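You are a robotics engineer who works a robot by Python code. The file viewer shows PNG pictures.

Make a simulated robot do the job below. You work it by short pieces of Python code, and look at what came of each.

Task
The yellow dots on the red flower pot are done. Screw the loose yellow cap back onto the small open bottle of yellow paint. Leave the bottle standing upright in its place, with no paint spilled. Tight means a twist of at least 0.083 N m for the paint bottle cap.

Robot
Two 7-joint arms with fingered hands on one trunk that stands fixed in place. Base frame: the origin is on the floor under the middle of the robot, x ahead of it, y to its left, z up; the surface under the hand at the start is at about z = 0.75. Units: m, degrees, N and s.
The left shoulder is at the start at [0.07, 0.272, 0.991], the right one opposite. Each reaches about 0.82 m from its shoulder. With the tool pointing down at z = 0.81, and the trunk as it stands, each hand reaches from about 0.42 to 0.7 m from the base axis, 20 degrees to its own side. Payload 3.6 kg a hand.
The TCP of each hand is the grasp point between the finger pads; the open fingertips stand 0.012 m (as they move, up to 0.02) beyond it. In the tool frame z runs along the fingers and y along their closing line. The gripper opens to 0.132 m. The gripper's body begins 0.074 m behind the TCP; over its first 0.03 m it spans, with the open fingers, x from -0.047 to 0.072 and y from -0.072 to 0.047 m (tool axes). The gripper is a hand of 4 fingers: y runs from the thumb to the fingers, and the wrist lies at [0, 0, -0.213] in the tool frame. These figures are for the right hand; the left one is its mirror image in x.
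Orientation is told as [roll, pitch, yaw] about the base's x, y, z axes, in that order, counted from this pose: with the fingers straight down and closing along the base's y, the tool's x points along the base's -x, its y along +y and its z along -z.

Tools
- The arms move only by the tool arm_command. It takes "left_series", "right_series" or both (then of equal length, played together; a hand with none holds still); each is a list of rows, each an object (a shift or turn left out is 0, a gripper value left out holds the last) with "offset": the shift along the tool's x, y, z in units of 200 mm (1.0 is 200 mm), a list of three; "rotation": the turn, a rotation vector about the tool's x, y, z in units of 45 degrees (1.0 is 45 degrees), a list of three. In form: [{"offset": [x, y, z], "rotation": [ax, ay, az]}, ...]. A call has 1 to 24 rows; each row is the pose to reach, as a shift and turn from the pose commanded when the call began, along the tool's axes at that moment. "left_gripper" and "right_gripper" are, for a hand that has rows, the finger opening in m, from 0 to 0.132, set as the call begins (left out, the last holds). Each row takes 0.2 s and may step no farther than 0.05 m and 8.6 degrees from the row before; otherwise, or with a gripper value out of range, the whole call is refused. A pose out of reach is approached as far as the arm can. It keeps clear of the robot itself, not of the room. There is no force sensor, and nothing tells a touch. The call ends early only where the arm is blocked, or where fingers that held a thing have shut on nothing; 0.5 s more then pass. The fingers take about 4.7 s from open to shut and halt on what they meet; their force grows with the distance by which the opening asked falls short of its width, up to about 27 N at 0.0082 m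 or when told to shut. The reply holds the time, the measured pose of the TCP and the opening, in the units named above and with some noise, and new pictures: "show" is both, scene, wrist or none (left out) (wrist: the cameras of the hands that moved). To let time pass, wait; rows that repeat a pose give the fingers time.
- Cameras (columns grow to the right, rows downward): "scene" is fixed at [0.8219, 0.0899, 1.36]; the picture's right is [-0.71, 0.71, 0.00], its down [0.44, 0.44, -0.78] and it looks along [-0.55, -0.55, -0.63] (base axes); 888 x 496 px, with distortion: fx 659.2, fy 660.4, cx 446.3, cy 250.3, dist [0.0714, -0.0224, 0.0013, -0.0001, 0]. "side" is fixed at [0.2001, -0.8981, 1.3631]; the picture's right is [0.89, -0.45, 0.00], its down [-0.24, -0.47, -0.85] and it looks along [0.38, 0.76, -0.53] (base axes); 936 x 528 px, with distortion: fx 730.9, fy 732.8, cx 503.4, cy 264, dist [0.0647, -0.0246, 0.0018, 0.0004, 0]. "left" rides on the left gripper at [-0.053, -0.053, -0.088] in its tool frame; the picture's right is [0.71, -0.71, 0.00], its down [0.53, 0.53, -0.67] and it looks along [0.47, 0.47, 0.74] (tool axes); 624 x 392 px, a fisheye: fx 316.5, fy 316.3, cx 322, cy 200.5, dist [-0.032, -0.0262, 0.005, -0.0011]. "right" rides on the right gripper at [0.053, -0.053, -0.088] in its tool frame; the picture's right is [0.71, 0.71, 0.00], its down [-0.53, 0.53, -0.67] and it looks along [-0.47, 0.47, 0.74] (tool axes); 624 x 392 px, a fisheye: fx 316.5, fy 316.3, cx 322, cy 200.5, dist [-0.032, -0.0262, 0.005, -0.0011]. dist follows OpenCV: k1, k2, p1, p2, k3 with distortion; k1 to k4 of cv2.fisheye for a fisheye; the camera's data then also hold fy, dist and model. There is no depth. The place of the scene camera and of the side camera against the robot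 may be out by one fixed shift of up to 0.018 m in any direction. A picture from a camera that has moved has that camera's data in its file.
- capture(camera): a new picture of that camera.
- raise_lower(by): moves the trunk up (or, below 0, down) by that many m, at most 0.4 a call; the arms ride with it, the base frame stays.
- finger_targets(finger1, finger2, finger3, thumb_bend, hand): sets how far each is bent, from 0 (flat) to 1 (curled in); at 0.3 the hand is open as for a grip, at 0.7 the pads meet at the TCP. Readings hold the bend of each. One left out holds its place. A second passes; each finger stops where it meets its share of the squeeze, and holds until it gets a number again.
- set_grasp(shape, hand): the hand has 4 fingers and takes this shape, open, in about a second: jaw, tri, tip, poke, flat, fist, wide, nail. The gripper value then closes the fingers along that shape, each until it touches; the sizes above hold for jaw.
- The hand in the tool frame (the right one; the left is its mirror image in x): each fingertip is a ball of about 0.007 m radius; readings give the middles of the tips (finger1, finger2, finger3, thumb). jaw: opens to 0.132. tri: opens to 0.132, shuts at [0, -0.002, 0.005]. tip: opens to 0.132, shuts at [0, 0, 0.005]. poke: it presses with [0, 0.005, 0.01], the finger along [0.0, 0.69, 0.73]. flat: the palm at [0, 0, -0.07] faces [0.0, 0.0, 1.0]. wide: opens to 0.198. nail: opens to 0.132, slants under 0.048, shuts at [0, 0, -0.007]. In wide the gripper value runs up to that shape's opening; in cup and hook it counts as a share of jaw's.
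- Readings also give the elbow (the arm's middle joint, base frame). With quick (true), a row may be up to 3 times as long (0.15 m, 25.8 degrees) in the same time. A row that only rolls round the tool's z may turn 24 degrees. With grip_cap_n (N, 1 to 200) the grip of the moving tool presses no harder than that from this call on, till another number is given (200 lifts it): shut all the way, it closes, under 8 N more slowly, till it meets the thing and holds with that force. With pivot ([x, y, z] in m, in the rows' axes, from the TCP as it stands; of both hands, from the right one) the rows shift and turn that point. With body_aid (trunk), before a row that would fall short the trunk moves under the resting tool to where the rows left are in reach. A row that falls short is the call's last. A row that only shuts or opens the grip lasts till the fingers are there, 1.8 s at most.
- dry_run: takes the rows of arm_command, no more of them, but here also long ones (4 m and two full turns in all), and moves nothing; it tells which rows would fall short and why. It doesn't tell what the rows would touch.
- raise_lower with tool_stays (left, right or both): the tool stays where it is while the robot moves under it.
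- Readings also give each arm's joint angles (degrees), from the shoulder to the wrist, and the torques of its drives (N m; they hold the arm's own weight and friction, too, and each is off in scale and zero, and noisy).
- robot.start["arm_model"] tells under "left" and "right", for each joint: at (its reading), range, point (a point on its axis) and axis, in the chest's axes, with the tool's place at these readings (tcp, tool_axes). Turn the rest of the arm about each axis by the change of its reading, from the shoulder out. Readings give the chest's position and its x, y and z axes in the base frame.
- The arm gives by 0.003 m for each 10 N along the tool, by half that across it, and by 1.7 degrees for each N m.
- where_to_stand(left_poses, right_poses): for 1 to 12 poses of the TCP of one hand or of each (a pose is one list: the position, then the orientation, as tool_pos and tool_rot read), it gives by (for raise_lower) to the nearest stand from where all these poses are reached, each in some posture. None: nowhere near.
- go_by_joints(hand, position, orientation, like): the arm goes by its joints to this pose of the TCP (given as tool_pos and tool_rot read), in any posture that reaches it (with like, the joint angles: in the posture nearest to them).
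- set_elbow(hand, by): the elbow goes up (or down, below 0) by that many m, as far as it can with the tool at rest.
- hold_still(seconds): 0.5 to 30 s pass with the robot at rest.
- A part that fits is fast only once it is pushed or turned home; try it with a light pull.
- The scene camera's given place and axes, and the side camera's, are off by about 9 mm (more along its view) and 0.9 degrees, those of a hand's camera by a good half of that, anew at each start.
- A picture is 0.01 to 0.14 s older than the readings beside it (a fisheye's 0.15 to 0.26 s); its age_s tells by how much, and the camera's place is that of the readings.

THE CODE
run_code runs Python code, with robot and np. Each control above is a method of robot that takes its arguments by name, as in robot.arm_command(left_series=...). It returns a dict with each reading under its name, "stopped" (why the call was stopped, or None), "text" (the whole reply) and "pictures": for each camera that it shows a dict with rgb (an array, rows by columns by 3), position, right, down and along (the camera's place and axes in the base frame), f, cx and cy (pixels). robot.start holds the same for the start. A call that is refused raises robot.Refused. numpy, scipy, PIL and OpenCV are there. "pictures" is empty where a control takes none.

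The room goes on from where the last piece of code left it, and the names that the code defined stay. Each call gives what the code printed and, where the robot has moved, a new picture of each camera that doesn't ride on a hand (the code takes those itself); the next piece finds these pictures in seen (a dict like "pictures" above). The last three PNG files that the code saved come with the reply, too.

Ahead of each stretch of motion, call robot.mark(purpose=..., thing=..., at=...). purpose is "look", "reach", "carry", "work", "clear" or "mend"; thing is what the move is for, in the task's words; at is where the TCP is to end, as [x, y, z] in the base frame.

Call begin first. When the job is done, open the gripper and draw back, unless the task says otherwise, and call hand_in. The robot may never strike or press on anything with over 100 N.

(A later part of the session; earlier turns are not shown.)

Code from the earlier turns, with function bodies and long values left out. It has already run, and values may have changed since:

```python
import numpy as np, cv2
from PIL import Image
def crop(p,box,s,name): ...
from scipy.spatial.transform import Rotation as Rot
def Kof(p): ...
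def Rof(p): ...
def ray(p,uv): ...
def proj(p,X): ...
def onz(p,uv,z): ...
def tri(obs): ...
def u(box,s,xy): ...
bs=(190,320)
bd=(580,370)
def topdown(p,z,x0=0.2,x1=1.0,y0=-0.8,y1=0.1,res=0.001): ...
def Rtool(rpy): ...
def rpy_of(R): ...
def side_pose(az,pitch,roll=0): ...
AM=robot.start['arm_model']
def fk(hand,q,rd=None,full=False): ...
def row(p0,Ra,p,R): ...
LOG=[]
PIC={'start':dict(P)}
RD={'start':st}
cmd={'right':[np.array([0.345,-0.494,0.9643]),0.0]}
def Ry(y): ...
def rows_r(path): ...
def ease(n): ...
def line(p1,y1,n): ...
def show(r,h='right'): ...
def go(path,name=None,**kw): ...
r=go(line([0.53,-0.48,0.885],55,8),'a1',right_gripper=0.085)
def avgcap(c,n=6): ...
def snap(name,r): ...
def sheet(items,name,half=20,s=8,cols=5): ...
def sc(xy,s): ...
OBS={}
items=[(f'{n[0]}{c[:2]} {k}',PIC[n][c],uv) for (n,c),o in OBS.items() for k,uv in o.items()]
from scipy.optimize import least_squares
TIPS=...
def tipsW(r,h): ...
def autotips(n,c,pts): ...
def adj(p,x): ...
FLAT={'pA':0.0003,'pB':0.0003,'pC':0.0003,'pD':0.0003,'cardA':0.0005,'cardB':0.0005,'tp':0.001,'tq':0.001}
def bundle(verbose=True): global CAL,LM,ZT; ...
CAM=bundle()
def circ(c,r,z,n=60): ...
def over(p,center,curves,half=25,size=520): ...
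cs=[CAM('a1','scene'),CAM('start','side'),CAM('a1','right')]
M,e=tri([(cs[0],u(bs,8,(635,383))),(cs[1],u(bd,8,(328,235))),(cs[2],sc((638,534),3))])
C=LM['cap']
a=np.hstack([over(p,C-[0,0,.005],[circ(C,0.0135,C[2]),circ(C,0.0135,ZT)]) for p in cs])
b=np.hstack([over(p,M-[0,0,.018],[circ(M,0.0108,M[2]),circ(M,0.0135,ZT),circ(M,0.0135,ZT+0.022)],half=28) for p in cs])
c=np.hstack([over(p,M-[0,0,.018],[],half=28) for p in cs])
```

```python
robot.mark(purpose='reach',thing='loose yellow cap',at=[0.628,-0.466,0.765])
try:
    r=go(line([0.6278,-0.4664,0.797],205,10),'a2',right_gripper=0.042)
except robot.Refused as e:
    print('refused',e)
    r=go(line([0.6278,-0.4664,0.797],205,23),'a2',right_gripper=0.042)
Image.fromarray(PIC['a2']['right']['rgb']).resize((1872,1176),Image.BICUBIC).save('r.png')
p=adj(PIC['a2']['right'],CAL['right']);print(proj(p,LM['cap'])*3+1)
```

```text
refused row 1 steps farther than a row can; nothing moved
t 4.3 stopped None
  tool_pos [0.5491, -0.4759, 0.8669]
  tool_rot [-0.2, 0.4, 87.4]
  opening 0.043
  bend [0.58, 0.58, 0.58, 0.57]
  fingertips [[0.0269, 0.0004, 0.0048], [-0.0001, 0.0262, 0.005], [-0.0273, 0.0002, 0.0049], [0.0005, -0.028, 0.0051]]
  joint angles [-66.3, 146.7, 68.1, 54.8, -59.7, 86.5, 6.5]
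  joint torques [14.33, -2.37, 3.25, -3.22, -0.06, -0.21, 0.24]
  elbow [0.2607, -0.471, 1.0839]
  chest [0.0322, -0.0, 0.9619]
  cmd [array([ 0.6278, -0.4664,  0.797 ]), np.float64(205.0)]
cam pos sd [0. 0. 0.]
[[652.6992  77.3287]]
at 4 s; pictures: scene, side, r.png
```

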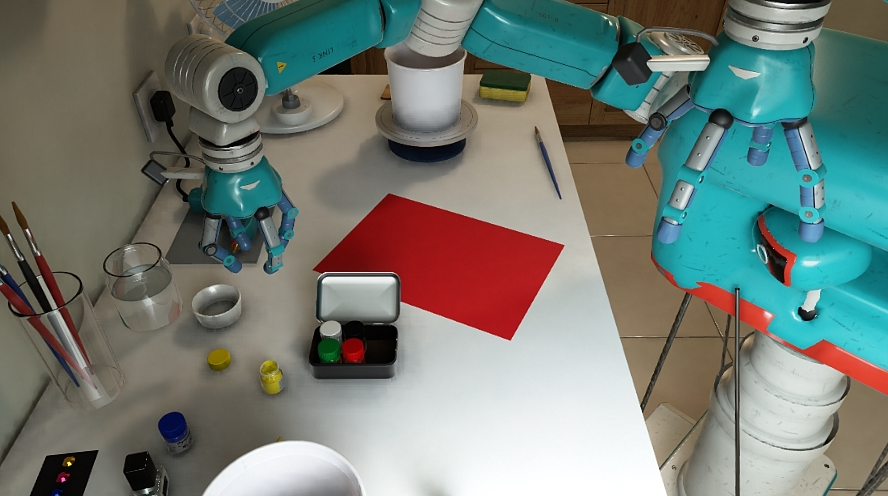

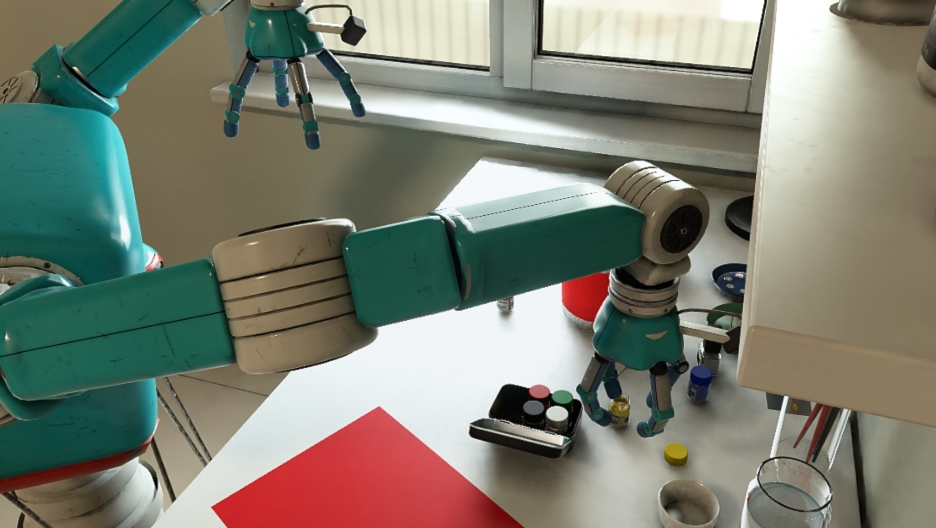

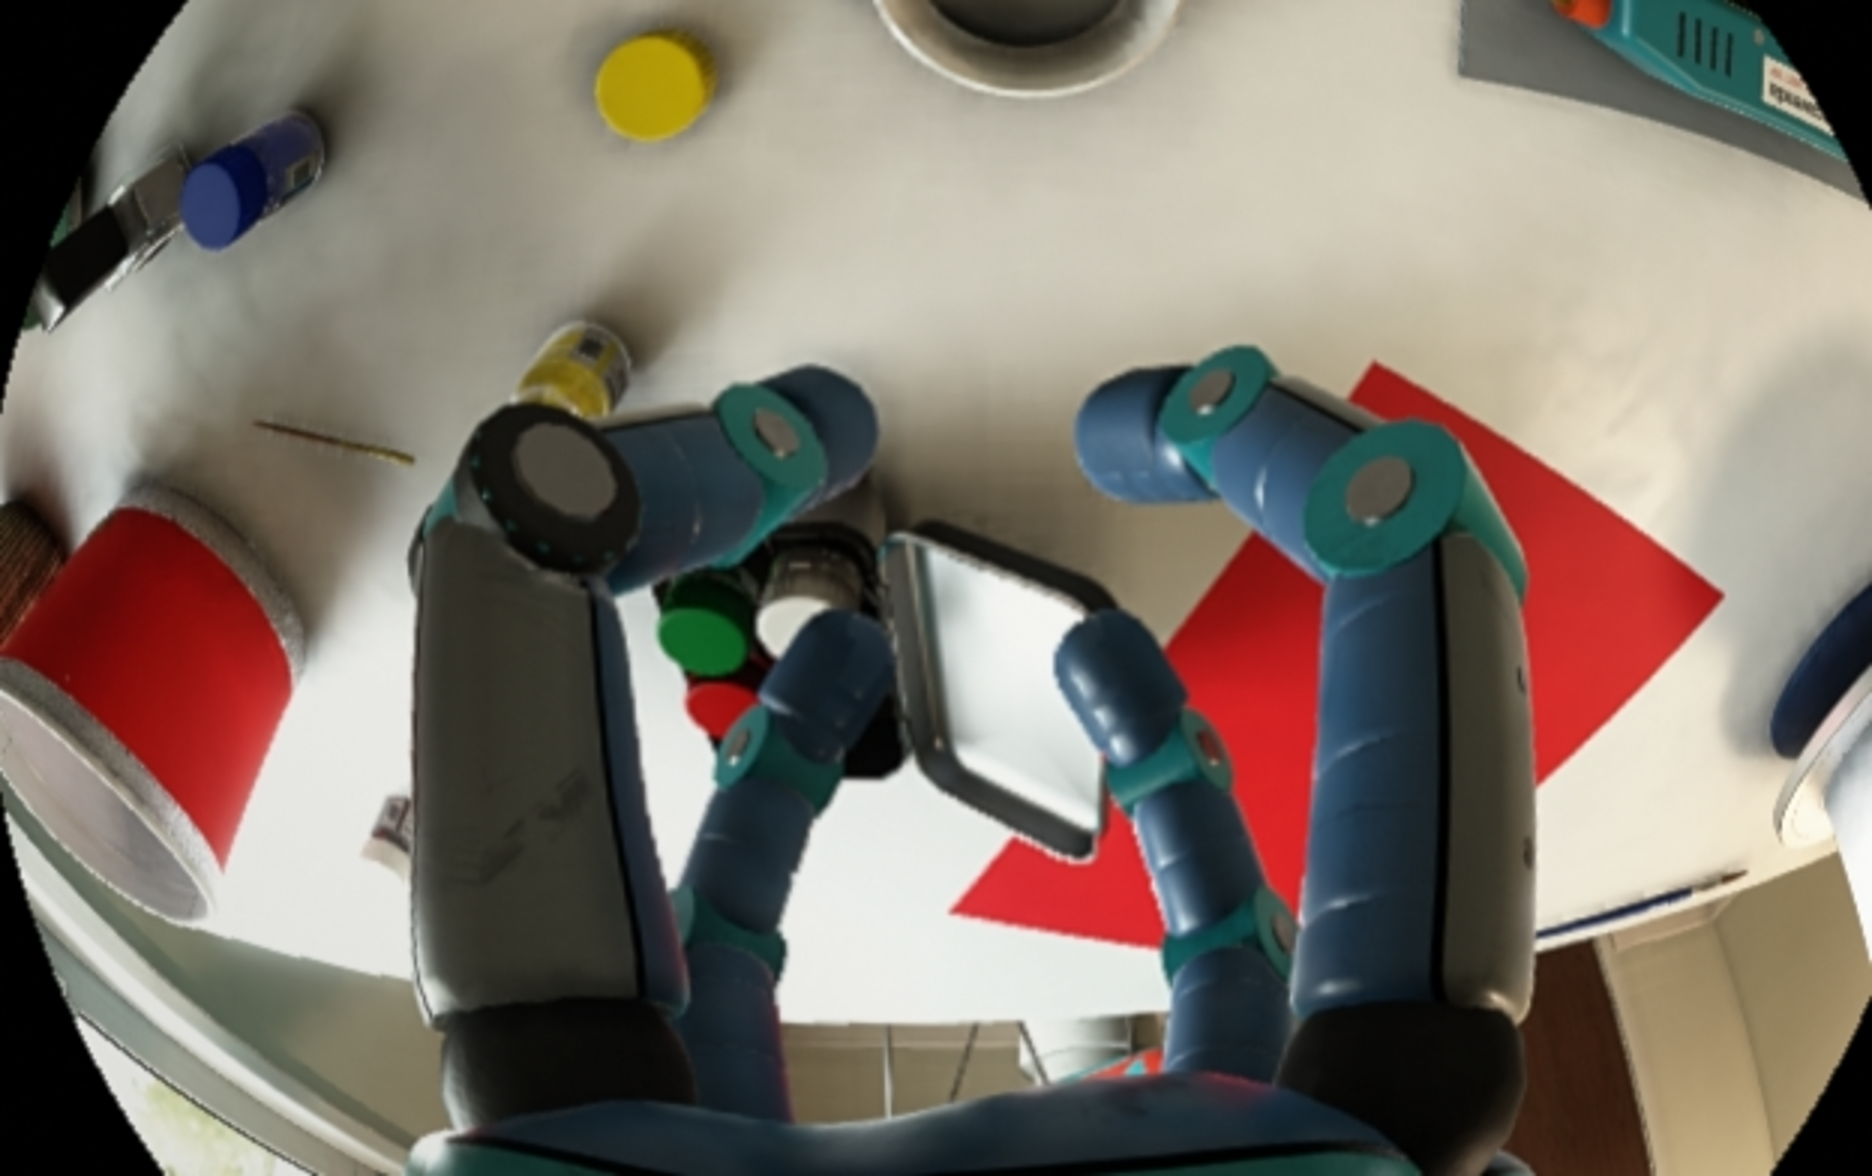

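```python
print(r['text'])
cmd['right']=[np.array(r['right_tool_pos']),87.4]
print(robot.dry_run(right_series=rows_r(line([0.6278,-0.4664,0.797],205,18)))['text'])
def ik(hand,pos,R,q0,rd,w=1e-4,qref=None,extra=None):
    lo,hi=np.array(AM[hand]['range']).T; q0=np.clip(np.array(q0,float),lo+1.01,hi-1.01); qref=q0 if qref is None else np.array(qref)
    def f(q):
        p,Rq,pts,_=fk(hand,q,rd,True)
        o=[(p-pos)*10,Rot.from_matrix(Rq@R.T).as_rotvec(),w*np.radians(q-qref)*10]
        if extra: o.append(np.atleast_1d(extra(q,pts)))
        return np.concatenate(o)
    s=least_squares(f,q0,bounds=(lo+1,hi-1)); return s.x,np.linalg.norm(s.fun[:6])
rng=np.random.default_rng(0)
lo,hi=np.array(AM['right']['range']).T
for pos,y in [([0.6278,-0.4664,0.797],205),([0.6048,-0.3914,0.785],240)]:
    out=[]
    for i in range(30):
        q,e=ik('right',np.array(pos),Ry(y),rng.uniform(lo,hi),r)
        if e<1e-2: out.append(q)
    for q in sorted(out,key=lambda q:q[0]): print(q.round(0),fk('right',q,r,True)[2][3])
    print()
```

```text
t: 4.3
left_tool_pos: [0.3485, -0.0622, 1.0551]
left_tool_rot: [-0.1, 0.1, 0.0]
left_opening: 0.1319
left_shape: jaw
left_bend: [0.3, 0.3, 0.3, 0.3]
left_fingertips: [[-0.0726, 0.0004, 0.0049], [-0.001, 0.0736, 0.0049], [0.073, 0.0005, 0.0044], [0.0, -0.073, 0.0053]]
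left_joint angles: [134.6, 22.9, -65.8, 72.9, -56.6, 105.7, -2.0]
left_joint torques: [12.47, 4.56, 4.07, -1.32, -0.13, -0.02, -0.05]
left_elbow: [0.3131, 0.2074, 1.1775]
right_tool_pos: [0.5491, -0.4759, 0.8669]
right_tool_rot: [-0.2, 0.4, 87.4]
right_opening: 0.043
right_shape: jaw
right_bend: [0.58, 0.58, 0.58, 0.57]
right_fingertips: [[0.0269, 0.0004, 0.0048], [-0.0001, 0.0262, 0.005], [-0.0273, 0.0002, 0.0049], [0.0005, -0.028, 0.0051]]
right_joint angles: [-66.3, 146.7, 68.1, 54.8, -59.7, 86.5, 6.5]
right_joint torques: [14.33, -2.37, 3.25, -3.22, -0.06, -0.21, 0.24]
right_elbow: [0.2607, -0.471, 1.0839]
right hand out of reach, approached as far as the arm can: row 7 (row 7: joint 1, 2 at its end (1 is at the shoulder); short by 0.008 m and 7.0 degrees)
right joints allow a turn about the tool's z of: [160.0, -170.0]
trunk travel left (down, up): [-0.239, 0.436]
chest position: [0.0322, -0.0, 0.9619]
chest axes: [[0.989, 0.0001, -0.1481], [-0.0001, 1.0, -0.0001], [0.1481, 0.0001, 0.989]]
right hand would fall short: row 2, 3, 4, 5, 6, 7, 8, 9, 10, 11, 12, 13, 14, 15, 16, 17, 18 (row 2: joint 1, 2 at its end (1 is at the shoulder); short by 0.005 m and 5.0 degrees; another posture of the arm reaches the last pose; with body_aid the robot looks for a place from which the rows are in reach)
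right fingertips at the last pose, as now bent (base frame): [[0.652, -0.456, 0.793], [0.639, -0.492, 0.793], [0.603, -0.479, 0.792], [0.616, -0.442, 0.792]]
[  77.   37.    8.   37. -163.  112. -128.] [ 0.3599 -0.3949  0.9264]
[  77.   36.   11.   37.   13. -113.   51.] [ 0.3613 -0.391   0.9255]
[  77.   36.   13.   37.   11. -113.   50.] [ 0.362  -0.3891  0.9251]
[  78.   45.  -18.   37. -135.  108. -120.] [ 0.3502 -0.4206  0.9415]
[  78.   47.  -23.   37. -129.  106. -119.] [ 0.3483 -0.4252  0.9464]
[  85.   54.  -55.   38. -101.   97. -114.] [ 0.3411 -0.4403  0.9782]
[  87.   23.   62.   38.  -45. -108.   32.] [ 0.3804 -0.3321  0.9421]
[  88.   22.   65.   38.  131.  107. -149.] [ 0.3813 -0.3289  0.9451]
[  95.   57.  -89.   38.  -74.   88. -115.] [ 0.3396 -0.4388  1.014 ]
[ 95.  57. -89.  38. 107. -87.  65.] [ 0.3397 -0.4384  1.0146]
[  96.   57.  -92.   38.  -71.   87. -115.] [ 0.3397 -0.4377  1.0174]
[101.  21. 106.  38. -92. -93.  26.] [ 0.3853 -0.3088  0.9963]
[ 103.   56. -114.   38.  -54.   81. -118.] [ 0.3423 -0.4271  1.0378]
[ 108.   52. -134.   38.  144.  -77.   57.] [ 0.347  -0.411   1.0534]
[ 111.   29.  146.   38.   48.   79. -148.] [ 0.3767 -0.3265  1.0444]
[ 111.   29.  146.   38.   48.   79. -148.] [ 0.3767 -0.3265  1.0444]

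[  69.   45.  -19.   62. -127.  114. -137.] [ 0.3362 -0.43    0.8969]
[  69.   44.  -19.   61.   53. -114.   43.] [ 0.3362 -0.4299  0.8969]
[  69.   44.  -19.   61.   53. -114.   43.] [ 0.3362 -0.4299  0.8969]
[  69.   44.  -19.   61.   53. -114.   43.] [ 0.3362 -0.4299  0.8969]
[  69.   45.  -19.   61.   53. -114.   43.] [ 0.3362 -0.43    0.897 ]
[  77.   56.  -47.   62.   77. -101.   49.] [ 0.3276 -0.459   0.9492]
[  86.   60.  -69.   62.  -88.   92. -130.] [ 0.3246 -0.4642  0.9893]
[ 86.  60. -69.  62.  92. -91.  50.] [ 0.3247 -0.4641  0.9896]
[  86.   60.  -69.   62.  -88.   91. -130.] [ 0.3246 -0.4642  0.99  ]
[ 88.  61. -72.  62.  94. -90.  50.] [ 0.3245 -0.4638  0.9956]
[ 94.  62. -86.  62. 103. -84.  49.] [ 0.3244 -0.46    1.02  ]
[  96.   62.  -89.   63.  -75.   83. -131.] [ 0.3245 -0.4587  1.025 ]
[  96.   62.  -89.   63.  -75.   83. -131.] [ 0.3245 -0.4584  1.0261]
[ 96.  62. -90.  62. 106. -83.  49.] [ 0.3246 -0.458   1.0271]
[ 99.   2.  95.  62.  99.  98. 166.] [ 0.3805 -0.2118  0.9624]
[101.   2.  99.  62. -84. -96. -15.] [ 0.3805 -0.2104  0.9712]
[105.   3. 108.  62.  88.  91. 165.] [ 0.3801 -0.2089  0.9918]
[ 107.   60. -113.   62.  121.  -74.   45.] [ 0.3272 -0.4405  1.0636]
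[ 110.   59. -119.   62.  125.  -71.   43.] [ 0.3285 -0.4333  1.0733]
[119.  14. 142.  62.  57.  72. 171.] [ 0.3723 -0.2345  1.0696]
[119.  14. 142.  62.  57.  72. 171.] [ 0.3723 -0.2345  1.0697]
[ 120.   52. -143.   62.  -34.   64. -145.] [ 0.3354 -0.3979  1.1038]
[ 121.   16.  146.   62. -128.  -70.   -7.] [ 0.3706 -0.2413  1.0781]
at 4 s; pictures: scene, side
```

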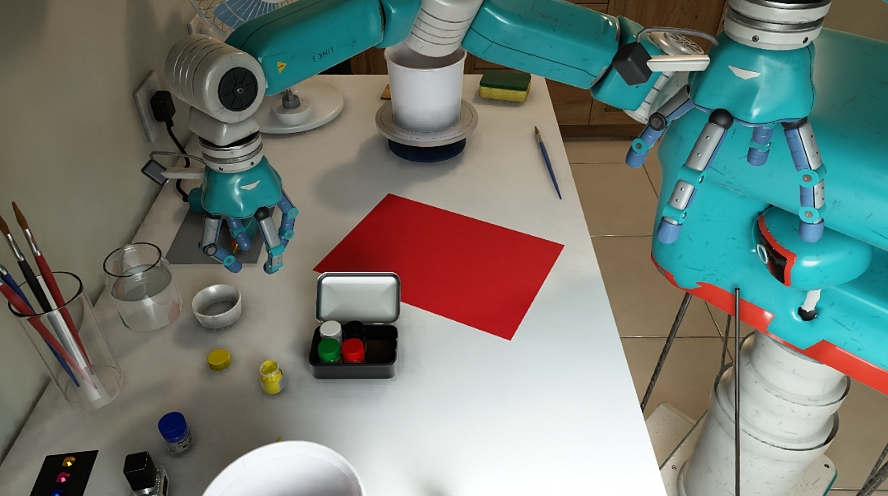

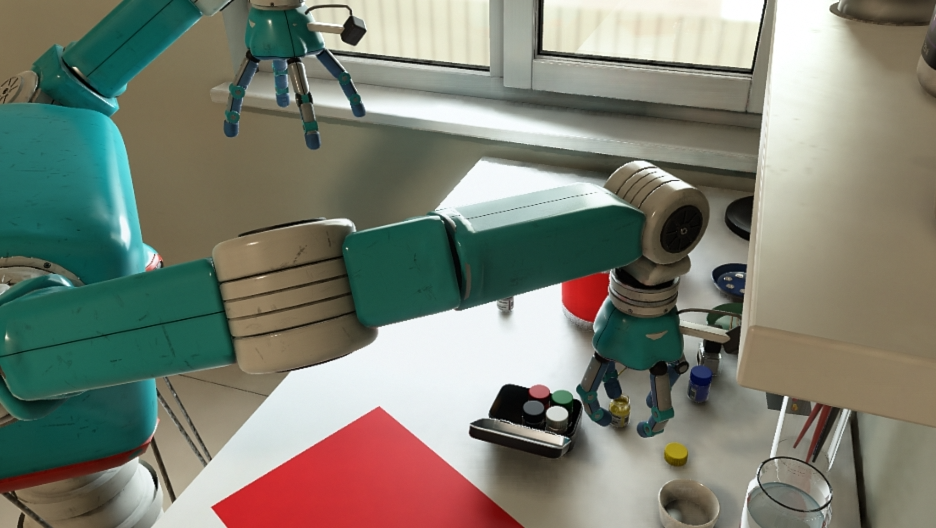

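```python
from scipy.optimize import minimize
Sc=CAM('start','scene')
b=onz(Sc,(427,146),0.75); o,d=ray(Sc,(430,52)); t=np.dot((b-o)[:2],d[:2])/np.dot(d[:2],d[:2]); print('turntable',b,'pot top',o+t*d)
print('fan',onz(Sc,(283,108),0.76))
qA=np.array(r['right_joint angles'])
pC_=np.array([0.605,-0.455,0.845]); yC=195
qC,e=ik('right',pC_,Ry(yC),[103,58,-100,45,-65,87,-105],r);print(qC,e)
def path(qa,qb,n=12): return [fk('right',qa+(qb-qa)*s,r,True) for s in np.linspace(0,1,n)]
def cost(x):
    qB=x*50; c=0
    L=path(qA,qB,8)+path(qB,qC,8)[1:]
    ps=np.array([l[0] for l in L]); c+=np.linalg.norm(np.diff(ps,axis=0),axis=1).sum()
    c+=2*np.mean([1+l[1][2,2] for l in L])+20*(1+L[7][1][2,2])
    c+=300*np.sum(np.maximum(0,0.885-ps[2:-2,2])**2)
    return c+1e-5*(qB[6]+45)**2
s=minimize(cost,np.array([20,107,-15,95,-62,88,-45])/50,method='BFGS');qB=s.x*50;print(qB,s.fun)
for p,R,pts,_ in path(qA,qB)+path(qB,qC): print(p,rpy_of(R).round(0),'elbow',pts[3],'wrist w,z',round((pts[5][0]-pts[5][1])/2**.5,3),pts[5][2].round(3))
```

```text
turntable [ 0.1047 -0.6516  0.75  ] pot top [ 0.0988 -0.6458  0.9226]
fan [ 0.2107 -0.936   0.76  ]
[ 105.1827   64.213  -100.8005   51.6088  -65.7991   86.774   -99.1392] 5.217010202826221e-07
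[ 98.7944 103.0527 -59.0254 102.123  -65.4212 113.3951 -45.0225] 0.7398092581909873
[ 0.5482 -0.4765  0.8685] [-0.  0. 87.] elbow [ 0.2585 -0.4693  1.0837] wrist w,z 0.723 1.081
[ 0.5275 -0.506   0.9359] [-3.  6. 91.] elbow [ 0.2284 -0.4758  1.1225] wrist w,z 0.708 1.147
[ 0.4954 -0.5351  0.9883] [-4.  9. 93.] elbow [ 0.1923 -0.4854  1.1486] wrist w,z 0.692 1.198
[ 0.4578 -0.5608  1.0224] [-5. 11. 95.] elbow [ 0.1549 -0.4979  1.1613] wrist w,z 0.677 1.23
[ 0.4211 -0.5803  1.0379] [-5. 11. 98.] elbow [ 0.121  -0.5125  1.1612] wrist w,z 0.665 1.246
[ 0.3911 -0.5911  1.0376] [ -5.   9. 102.] elbow [ 0.0945 -0.528   1.1508] wrist w,z 0.657 1.247
[ 0.3714 -0.5914  1.0266] [ -5.   6. 108.] elbow [ 0.078  -0.5429  1.1335] wrist w,z 0.653 1.237
[ 0.3626 -0.5805  1.0115] [ -5.   3. 117.] elbow [ 0.073  -0.5558  1.1135] wrist w,z 0.65 1.223
[ 0.3626 -0.5595  0.9979] [ -5.   1. 127.] elbow [ 0.0789 -0.5653  1.0953] wrist w,z 0.646 1.21
[ 0.3675 -0.5306  0.9902] [ -5.  -0. 138.] elbow [ 0.0936 -0.5703  1.0826] wrist w,z 0.637 1.202
[ 0.3731 -0.4972  0.9903] [ -3.  -0. 151.] elbow [ 0.1137 -0.5701  1.0784] wrist w,z 0.62 1.203
[ 0.3758 -0.4633  0.9983] [ -0.   0. 164.] elbow [ 0.1349 -0.5647  1.0844] wrist w,z 0.592 1.211
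[ 0.3758 -0.4633  0.9983] [ -0.   0. 164.] elbow [ 0.1349 -0.5647  1.0844] wrist w,z 0.592 1.211
[ 0.4008 -0.4586  0.9858] [ -3.  -1. 167.] elbow [ 0.1545 -0.5606  1.0825] wrist w,z 0.616 1.198
[ 0.4252 -0.4541  0.9721] [ -5.  -2. 170.] elbow [ 0.1736 -0.5551  1.0806] wrist w,z 0.639 1.184
[ 0.4487 -0.4501  0.9574] [ -6.  -3. 173.] elbow [ 0.1923 -0.5485  1.0787] wrist w,z 0.659 1.169
[ 0.4714 -0.4468  0.9419] [ -8.  -3. 176.] elbow [ 0.2104 -0.5407  1.0767] wrist w,z 0.677 1.152
[ 0.493  -0.4444  0.9258] [ -8.  -3. 179.] elbow [ 0.2278 -0.5317  1.0747] wrist w,z 0.693 1.136
[ 0.5137 -0.4431  0.9097] [  -8.   -3. -179.] elbow [ 0.2446 -0.5217  1.0727] wrist w,z 0.707 1.12
[ 0.5334 -0.4429  0.8939] [  -8.   -3. -176.] elbow [ 0.2605 -0.5106  1.0706] wrist w,z 0.719 1.104
[ 0.5522 -0.4441  0.8789] [  -7.   -2. -174.] elbow [ 0.2756 -0.4987  1.0685] wrist w,z 0.729 1.09
[ 0.5703 -0.4465  0.8654] [  -5.   -1. -171.] elbow [ 0.2898 -0.4858  1.0664] wrist w,z 0.737 1.077
[ 0.5878 -0.4502  0.8539] [  -3.   -1. -168.] elbow [ 0.3031 -0.4722  1.0643] wrist w,z 0.744 1.066
[ 0.605 -0.455  0.845] [  -0.   -0. -165.] elbow [ 0.3155 -0.4578  1.0622] wrist w,z 0.749 1.058
at 4 s; pictures: none, as the robot has not moved
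```

```python
for p,R,pts,_ in path(qA,qC,9): print(p,rpy_of(R).round(0),'elbow',pts[3],'wrist w,z',round((pts[5][0]-pts[5][1])/2**.5,3),pts[5][2].round(3))
def via(pv,p1,y1,n1,n2):
    p0,y0=cmd['right']; pv=np.array(pv);p1=np.array(p1)
    ps=[p0+(pv-p0)*s for s in ease(n1)]+[pv+(p1-pv)*s for s in ease(n2)]
    return list(zip(ps,y0+(y1-y0)*ease(n1+n2)))
for pv in [[0.5,-0.5,0.87],[0.45,-0.52,0.87],[0.42,-0.56,0.86],[0.4,-0.5,0.87],[0.37,-0.55,0.86],[0.35,-0.5,0.88],[0.345,-0.494,0.96]]:
    print(pv,robot.dry_run(right_series=rows_r(via(pv,[0.6278,-0.4664,0.81],205,9,12)))['text'][:230])
```

```text
[ 0.5482 -0.4765  0.8685] [-0.  0. 87.] elbow [ 0.2585 -0.4693  1.0837] wrist w,z 0.723 1.081
[ 0.5033 -0.5968  0.9604] [-8.  8. 87.] elbow [ 0.1976 -0.4993  1.1261] wrist w,z 0.737 1.169
[ 0.4304 -0.6926  0.9881] [-12.   9.  87.] elbow [ 0.1377 -0.5325  1.1264] wrist w,z 0.741 1.194
[ 0.3758 -0.7464  0.9453] [-13.   4.  91.] elbow [ 0.1012 -0.5627  1.0915] wrist w,z 0.75 1.152
[ 0.3719 -0.7468  0.8642] [-14.  -2. 103.] elbow [ 0.1025 -0.582   1.0401] wrist w,z 0.771 1.071
[ 0.4177 -0.6958  0.7911] [-16.  -7. 121.] elbow [ 0.1422 -0.583   0.9963] wrist w,z 0.797 0.995
[ 0.4875 -0.612   0.7589] [-17.  -7. 145.] elbow [ 0.2063 -0.5614  0.9808] wrist w,z 0.811 0.961
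[ 0.5543 -0.5236  0.7774] [-13.  -3. 170.] elbow [ 0.272  -0.518   1.0037] wrist w,z 0.797 0.985
[ 0.605 -0.455  0.845] [  -0.   -0. -165.] elbow [ 0.3155 -0.4578  1.0622] wrist w,z 0.749 1.058
[0.5, -0.5, 0.87] right hand would fall short: row 15, 16, 17, 18, 19, 20, 21 (row 15: joint 1, 2 at its end (1 is at the shoulder); short by 0.016 m and 6.0 degrees; another posture of the arm reaches the last pose; with body_aid the robot looks f
[0.45, -0.52, 0.87] right hand would fall short: row 16, 17, 18, 19, 20, 21 (row 16: joint 1, 2 at its end (1 is at the shoulder); short by 0.01 m and 3.0 degrees; another posture of the arm reaches the last pose; with body_aid the robot looks for a 
[0.42, -0.56, 0.86] right hand would fall short: row 17, 18, 19, 20, 21 (row 17: joint 1, 2 at its end (1 is at the shoulder); short by 0.022 m and 5.0 degrees; another posture of the arm reaches the last pose; with body_aid the robot looks for a pla
[0.4, -0.5, 0.87] right hand would fall short: row 17, 18, 19, 20, 21 (row 17: joint 1, 2 at its end (1 is at the shoulder); short by 0.013 m and 3.0 degrees; another posture of the arm reaches the last pose; with body_aid the robot looks for a pla
[0.37, -0.55, 0.86] right hand would fall short: row 17, 18, 19, 20, 21 (row 17: joint 1, 2 at its end (1 is at the shoulder); short by 0.005 m and 1.0 degrees; another posture of the arm reaches the last pose; with body_aid the robot looks for a pla
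[0.35, -0.5, 0.88] right hand would fall short: row 18, 19, 20, 21 (row 18: joint 1, 2 at its end (1 is at the shoulder); short by 0.025 m and 4.0 degrees; another posture of the arm reaches the last pose; with body_aid the robot looks for a place f
[0.345, -0.494, 0.96] right hand would fall short: row 18, 19, 20, 21 (row 18: joint 1, 2 at its end (1 is at the shoulder); short by 0.024 m and 4.0 degrees; another posture of the arm reaches the last pose; with body_aid the robot looks for a place f
at 4 s; pictures: scene, side
```

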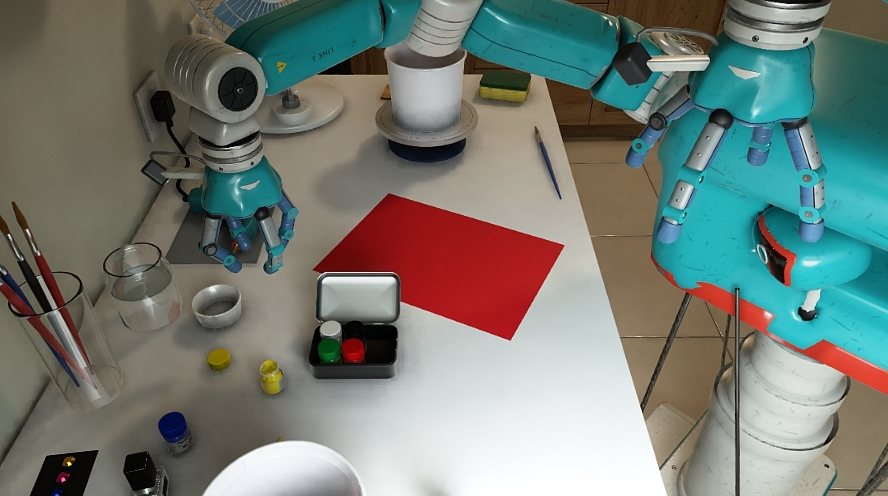

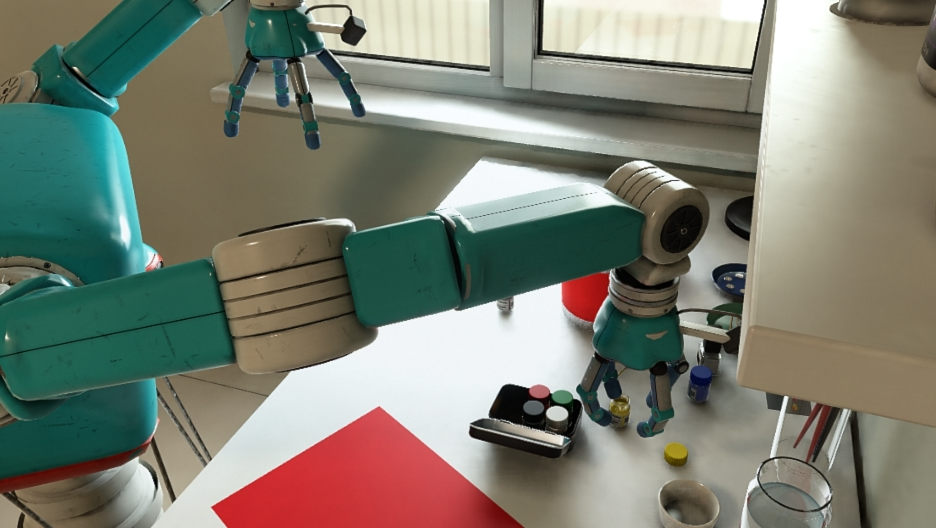

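```python
pB_=np.array([0.385,-0.455,0.955]);yB=140
for q1 in [75,85,95,105]:
    q,e=ik('right',pB_,Ry(yB),[q1,100,-60,100,-65,103,-30],r,extra=lambda q,pts:(q[0]-q1)*0.001)
    L=path(qA,q,15);ps=np.array([l[0] for l in L]);ws=np.array([l[2][5] for l in L]);el=np.array([l[2][3] for l in L])
    print(q.round(1),e,'tcp min',ps.min(0),'max',ps.max(0),'wrist w',((ws[:,0]-ws[:,1])/2**.5).max().round(3),'elbow min z',el[:,2].min().round(3))
```

```text
[ 75.  101.3 -39.2 105.8 -67.9 109.3 -18.9] 5.453979908971676e-07 tcp min [ 0.3742 -0.5792  0.8685] max [ 0.5482 -0.455   1.0119] wrist w 0.723 elbow min z 1.062
[ 85.  102.8 -51.1 106.3 -67.1 107.2 -19.8] 3.277859690631594e-07 tcp min [ 0.3729 -0.5869  0.8685] max [ 0.5482 -0.455   1.0168] wrist w 0.723 elbow min z 1.071
[ 95.  103.7 -62.4 106.7 -66.7 105.7 -20.4] 2.577303216291778e-07 tcp min [ 0.3709 -0.5956  0.8685] max [ 0.5482 -0.455   1.0217] wrist w 0.723 elbow min z 1.075
[105.  104.2 -73.6 106.9 -66.5 104.5 -20.9] 2.3665357514143742e-07 tcp min [ 0.3676 -0.6048  0.8685] max [ 0.5482 -0.455   1.0271] wrist w 0.723 elbow min z 1.079
at 4 s; pictures: none, as the robot has not moved
```

```python
robot.mark(purpose='mend',thing='loose yellow cap (shoulder posture to reach it)',at=pB_.tolist())
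r=robot.go_by_joints(hand='right',position=pB_.tolist(),orientation=[0,0,yB],like=[95,103.7,-62.4,106.7,-66.7,105.7,-20.4]);LOG.append(r);show(r)
cmd['right']=[pB_.copy(),yB]
def bez(c1,c2,p1,y1,n):
    p0,y0=cmd['right'];c1,c2,p1=map(np.array,(c1,c2,p1))
    return [((1-s)**3*p0+3*(1-s)**2*s*c1+3*(1-s)*s*s*c2+s**3*p1,y0+(y1-y0)*s) for s in ease(n)]
pa=bez([0.48,-0.46,0.92],[0.6278,-0.4664,0.86],[0.6278,-0.4664,0.79],205,12)
print(robot.dry_run(right_series=rows_r(pa+[(np.array([0.6278,-0.4664,0.763]),205)]))['text'])
```

```text
t 10.1 stopped None
  tool_pos [0.3859, -0.4544, 0.9552]
  tool_rot [0.0, 0.1, 140.0]
  opening 0.0434
  bend [0.57, 0.57, 0.57, 0.57]
  fingertips [[0.0279, 0.0001, 0.0053], [0.0001, 0.0279, 0.0046], [-0.0277, -0.0002, 0.0047], [0.0005, -0.028, 0.0051]]
  joint angles [92.5, 103.5, -59.3, 106.5, -66.7, 106.3, -20.3]
  joint torques [8.18, 5.45, 4.73, -2.8, 0.06, -0.09, 0.22]
  elbow [0.1339, -0.567, 1.0773]
  chest [0.0321, -0.0001, 0.9619]
every row is in reach
right fingertips at the last pose, as now bent (base frame): [[0.653, -0.455, 0.758], [0.64, -0.492, 0.758], [0.602, -0.478, 0.758], [0.616, -0.441, 0.758]]
at 10 s; pictures: scene, side
```

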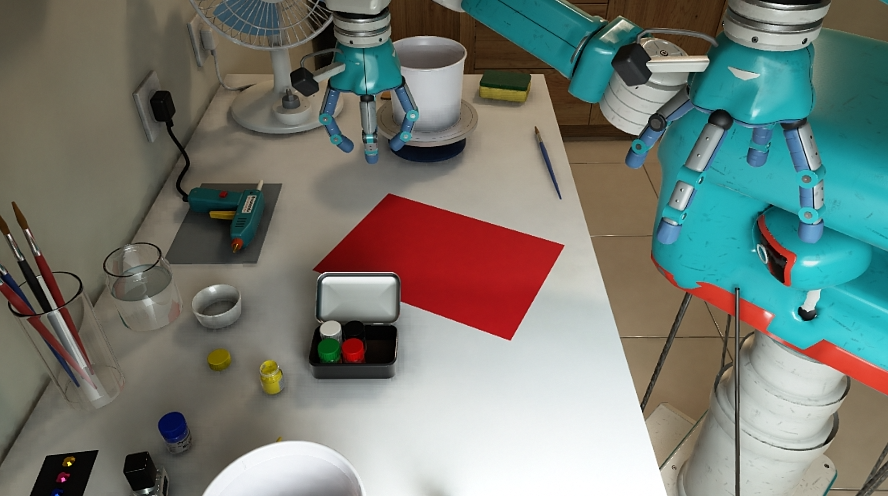

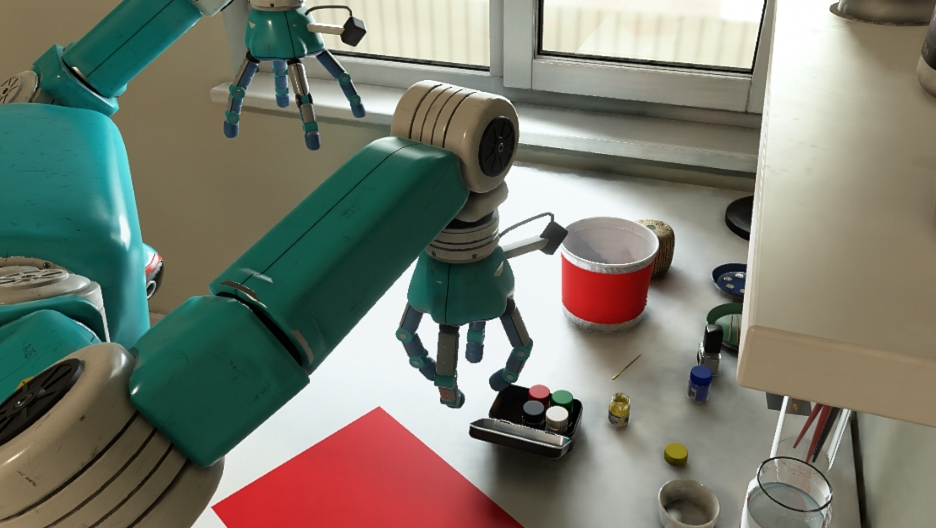

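```python
robot.mark(purpose='reach',thing='loose yellow cap',at=[0.628,-0.466,0.763])
pa=bez([0.47,-0.455,0.90],[0.61,-0.46,0.845],[0.6278,-0.4664,0.79],205,11)
t=robot.dry_run(right_series=rows_r(pa))['text'];print(t)
assert t.startswith('every')
r=go(pa,'a3')
Image.fromarray(PIC['a3']['right']['rgb']).resize((1872,1176),Image.BICUBIC).save('r.png')
p=adj(PIC['a3']['right'],CAL['right']);print(proj(p,LM['cap'])*3+1)
crop(PIC['a3']['scene'],(150,260,310,410),7,'a.png');crop(PIC['a3']['side'],(590,340,750,490),7,'b.png')
```

```text
every row is in reach
right fingertips at the last pose, as now bent (base frame): [[0.653, -0.455, 0.785], [0.64, -0.492, 0.785], [0.602, -0.478, 0.785], [0.616, -0.441, 0.785]]
t 12.7 stopped None
  tool_pos [0.6261, -0.4666, 0.7894]
  tool_rot [0.0, -0.1, -154.9]
  opening 0.0434
  bend [0.57, 0.57, 0.57, 0.57]
  fingertips [[0.0279, 0.0001, 0.0053], [0.0001, 0.0279, 0.0046], [-0.0277, -0.0002, 0.0047], [0.0005, -0.028, 0.0051]]
  joint angles [88.1, 56.4, -69.3, 39.0, -88.9, 92.7, -113.9]
  joint torques [17.91, 10.16, 3.37, -0.44, -0.06, -0.2, 0.24]
  elbow [0.3376, -0.4447, 0.9913]
  chest [0.0326, -0.0001, 0.9618]
  cmd [array([ 0.6278, -0.4664,  0.79  ]), np.float64(205.0)]
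cam pos sd [0. 0. 0.]
[[988.6017 449.1988]]
at 13 s; pictures: scene, side, r.png, a.png, b.png
```

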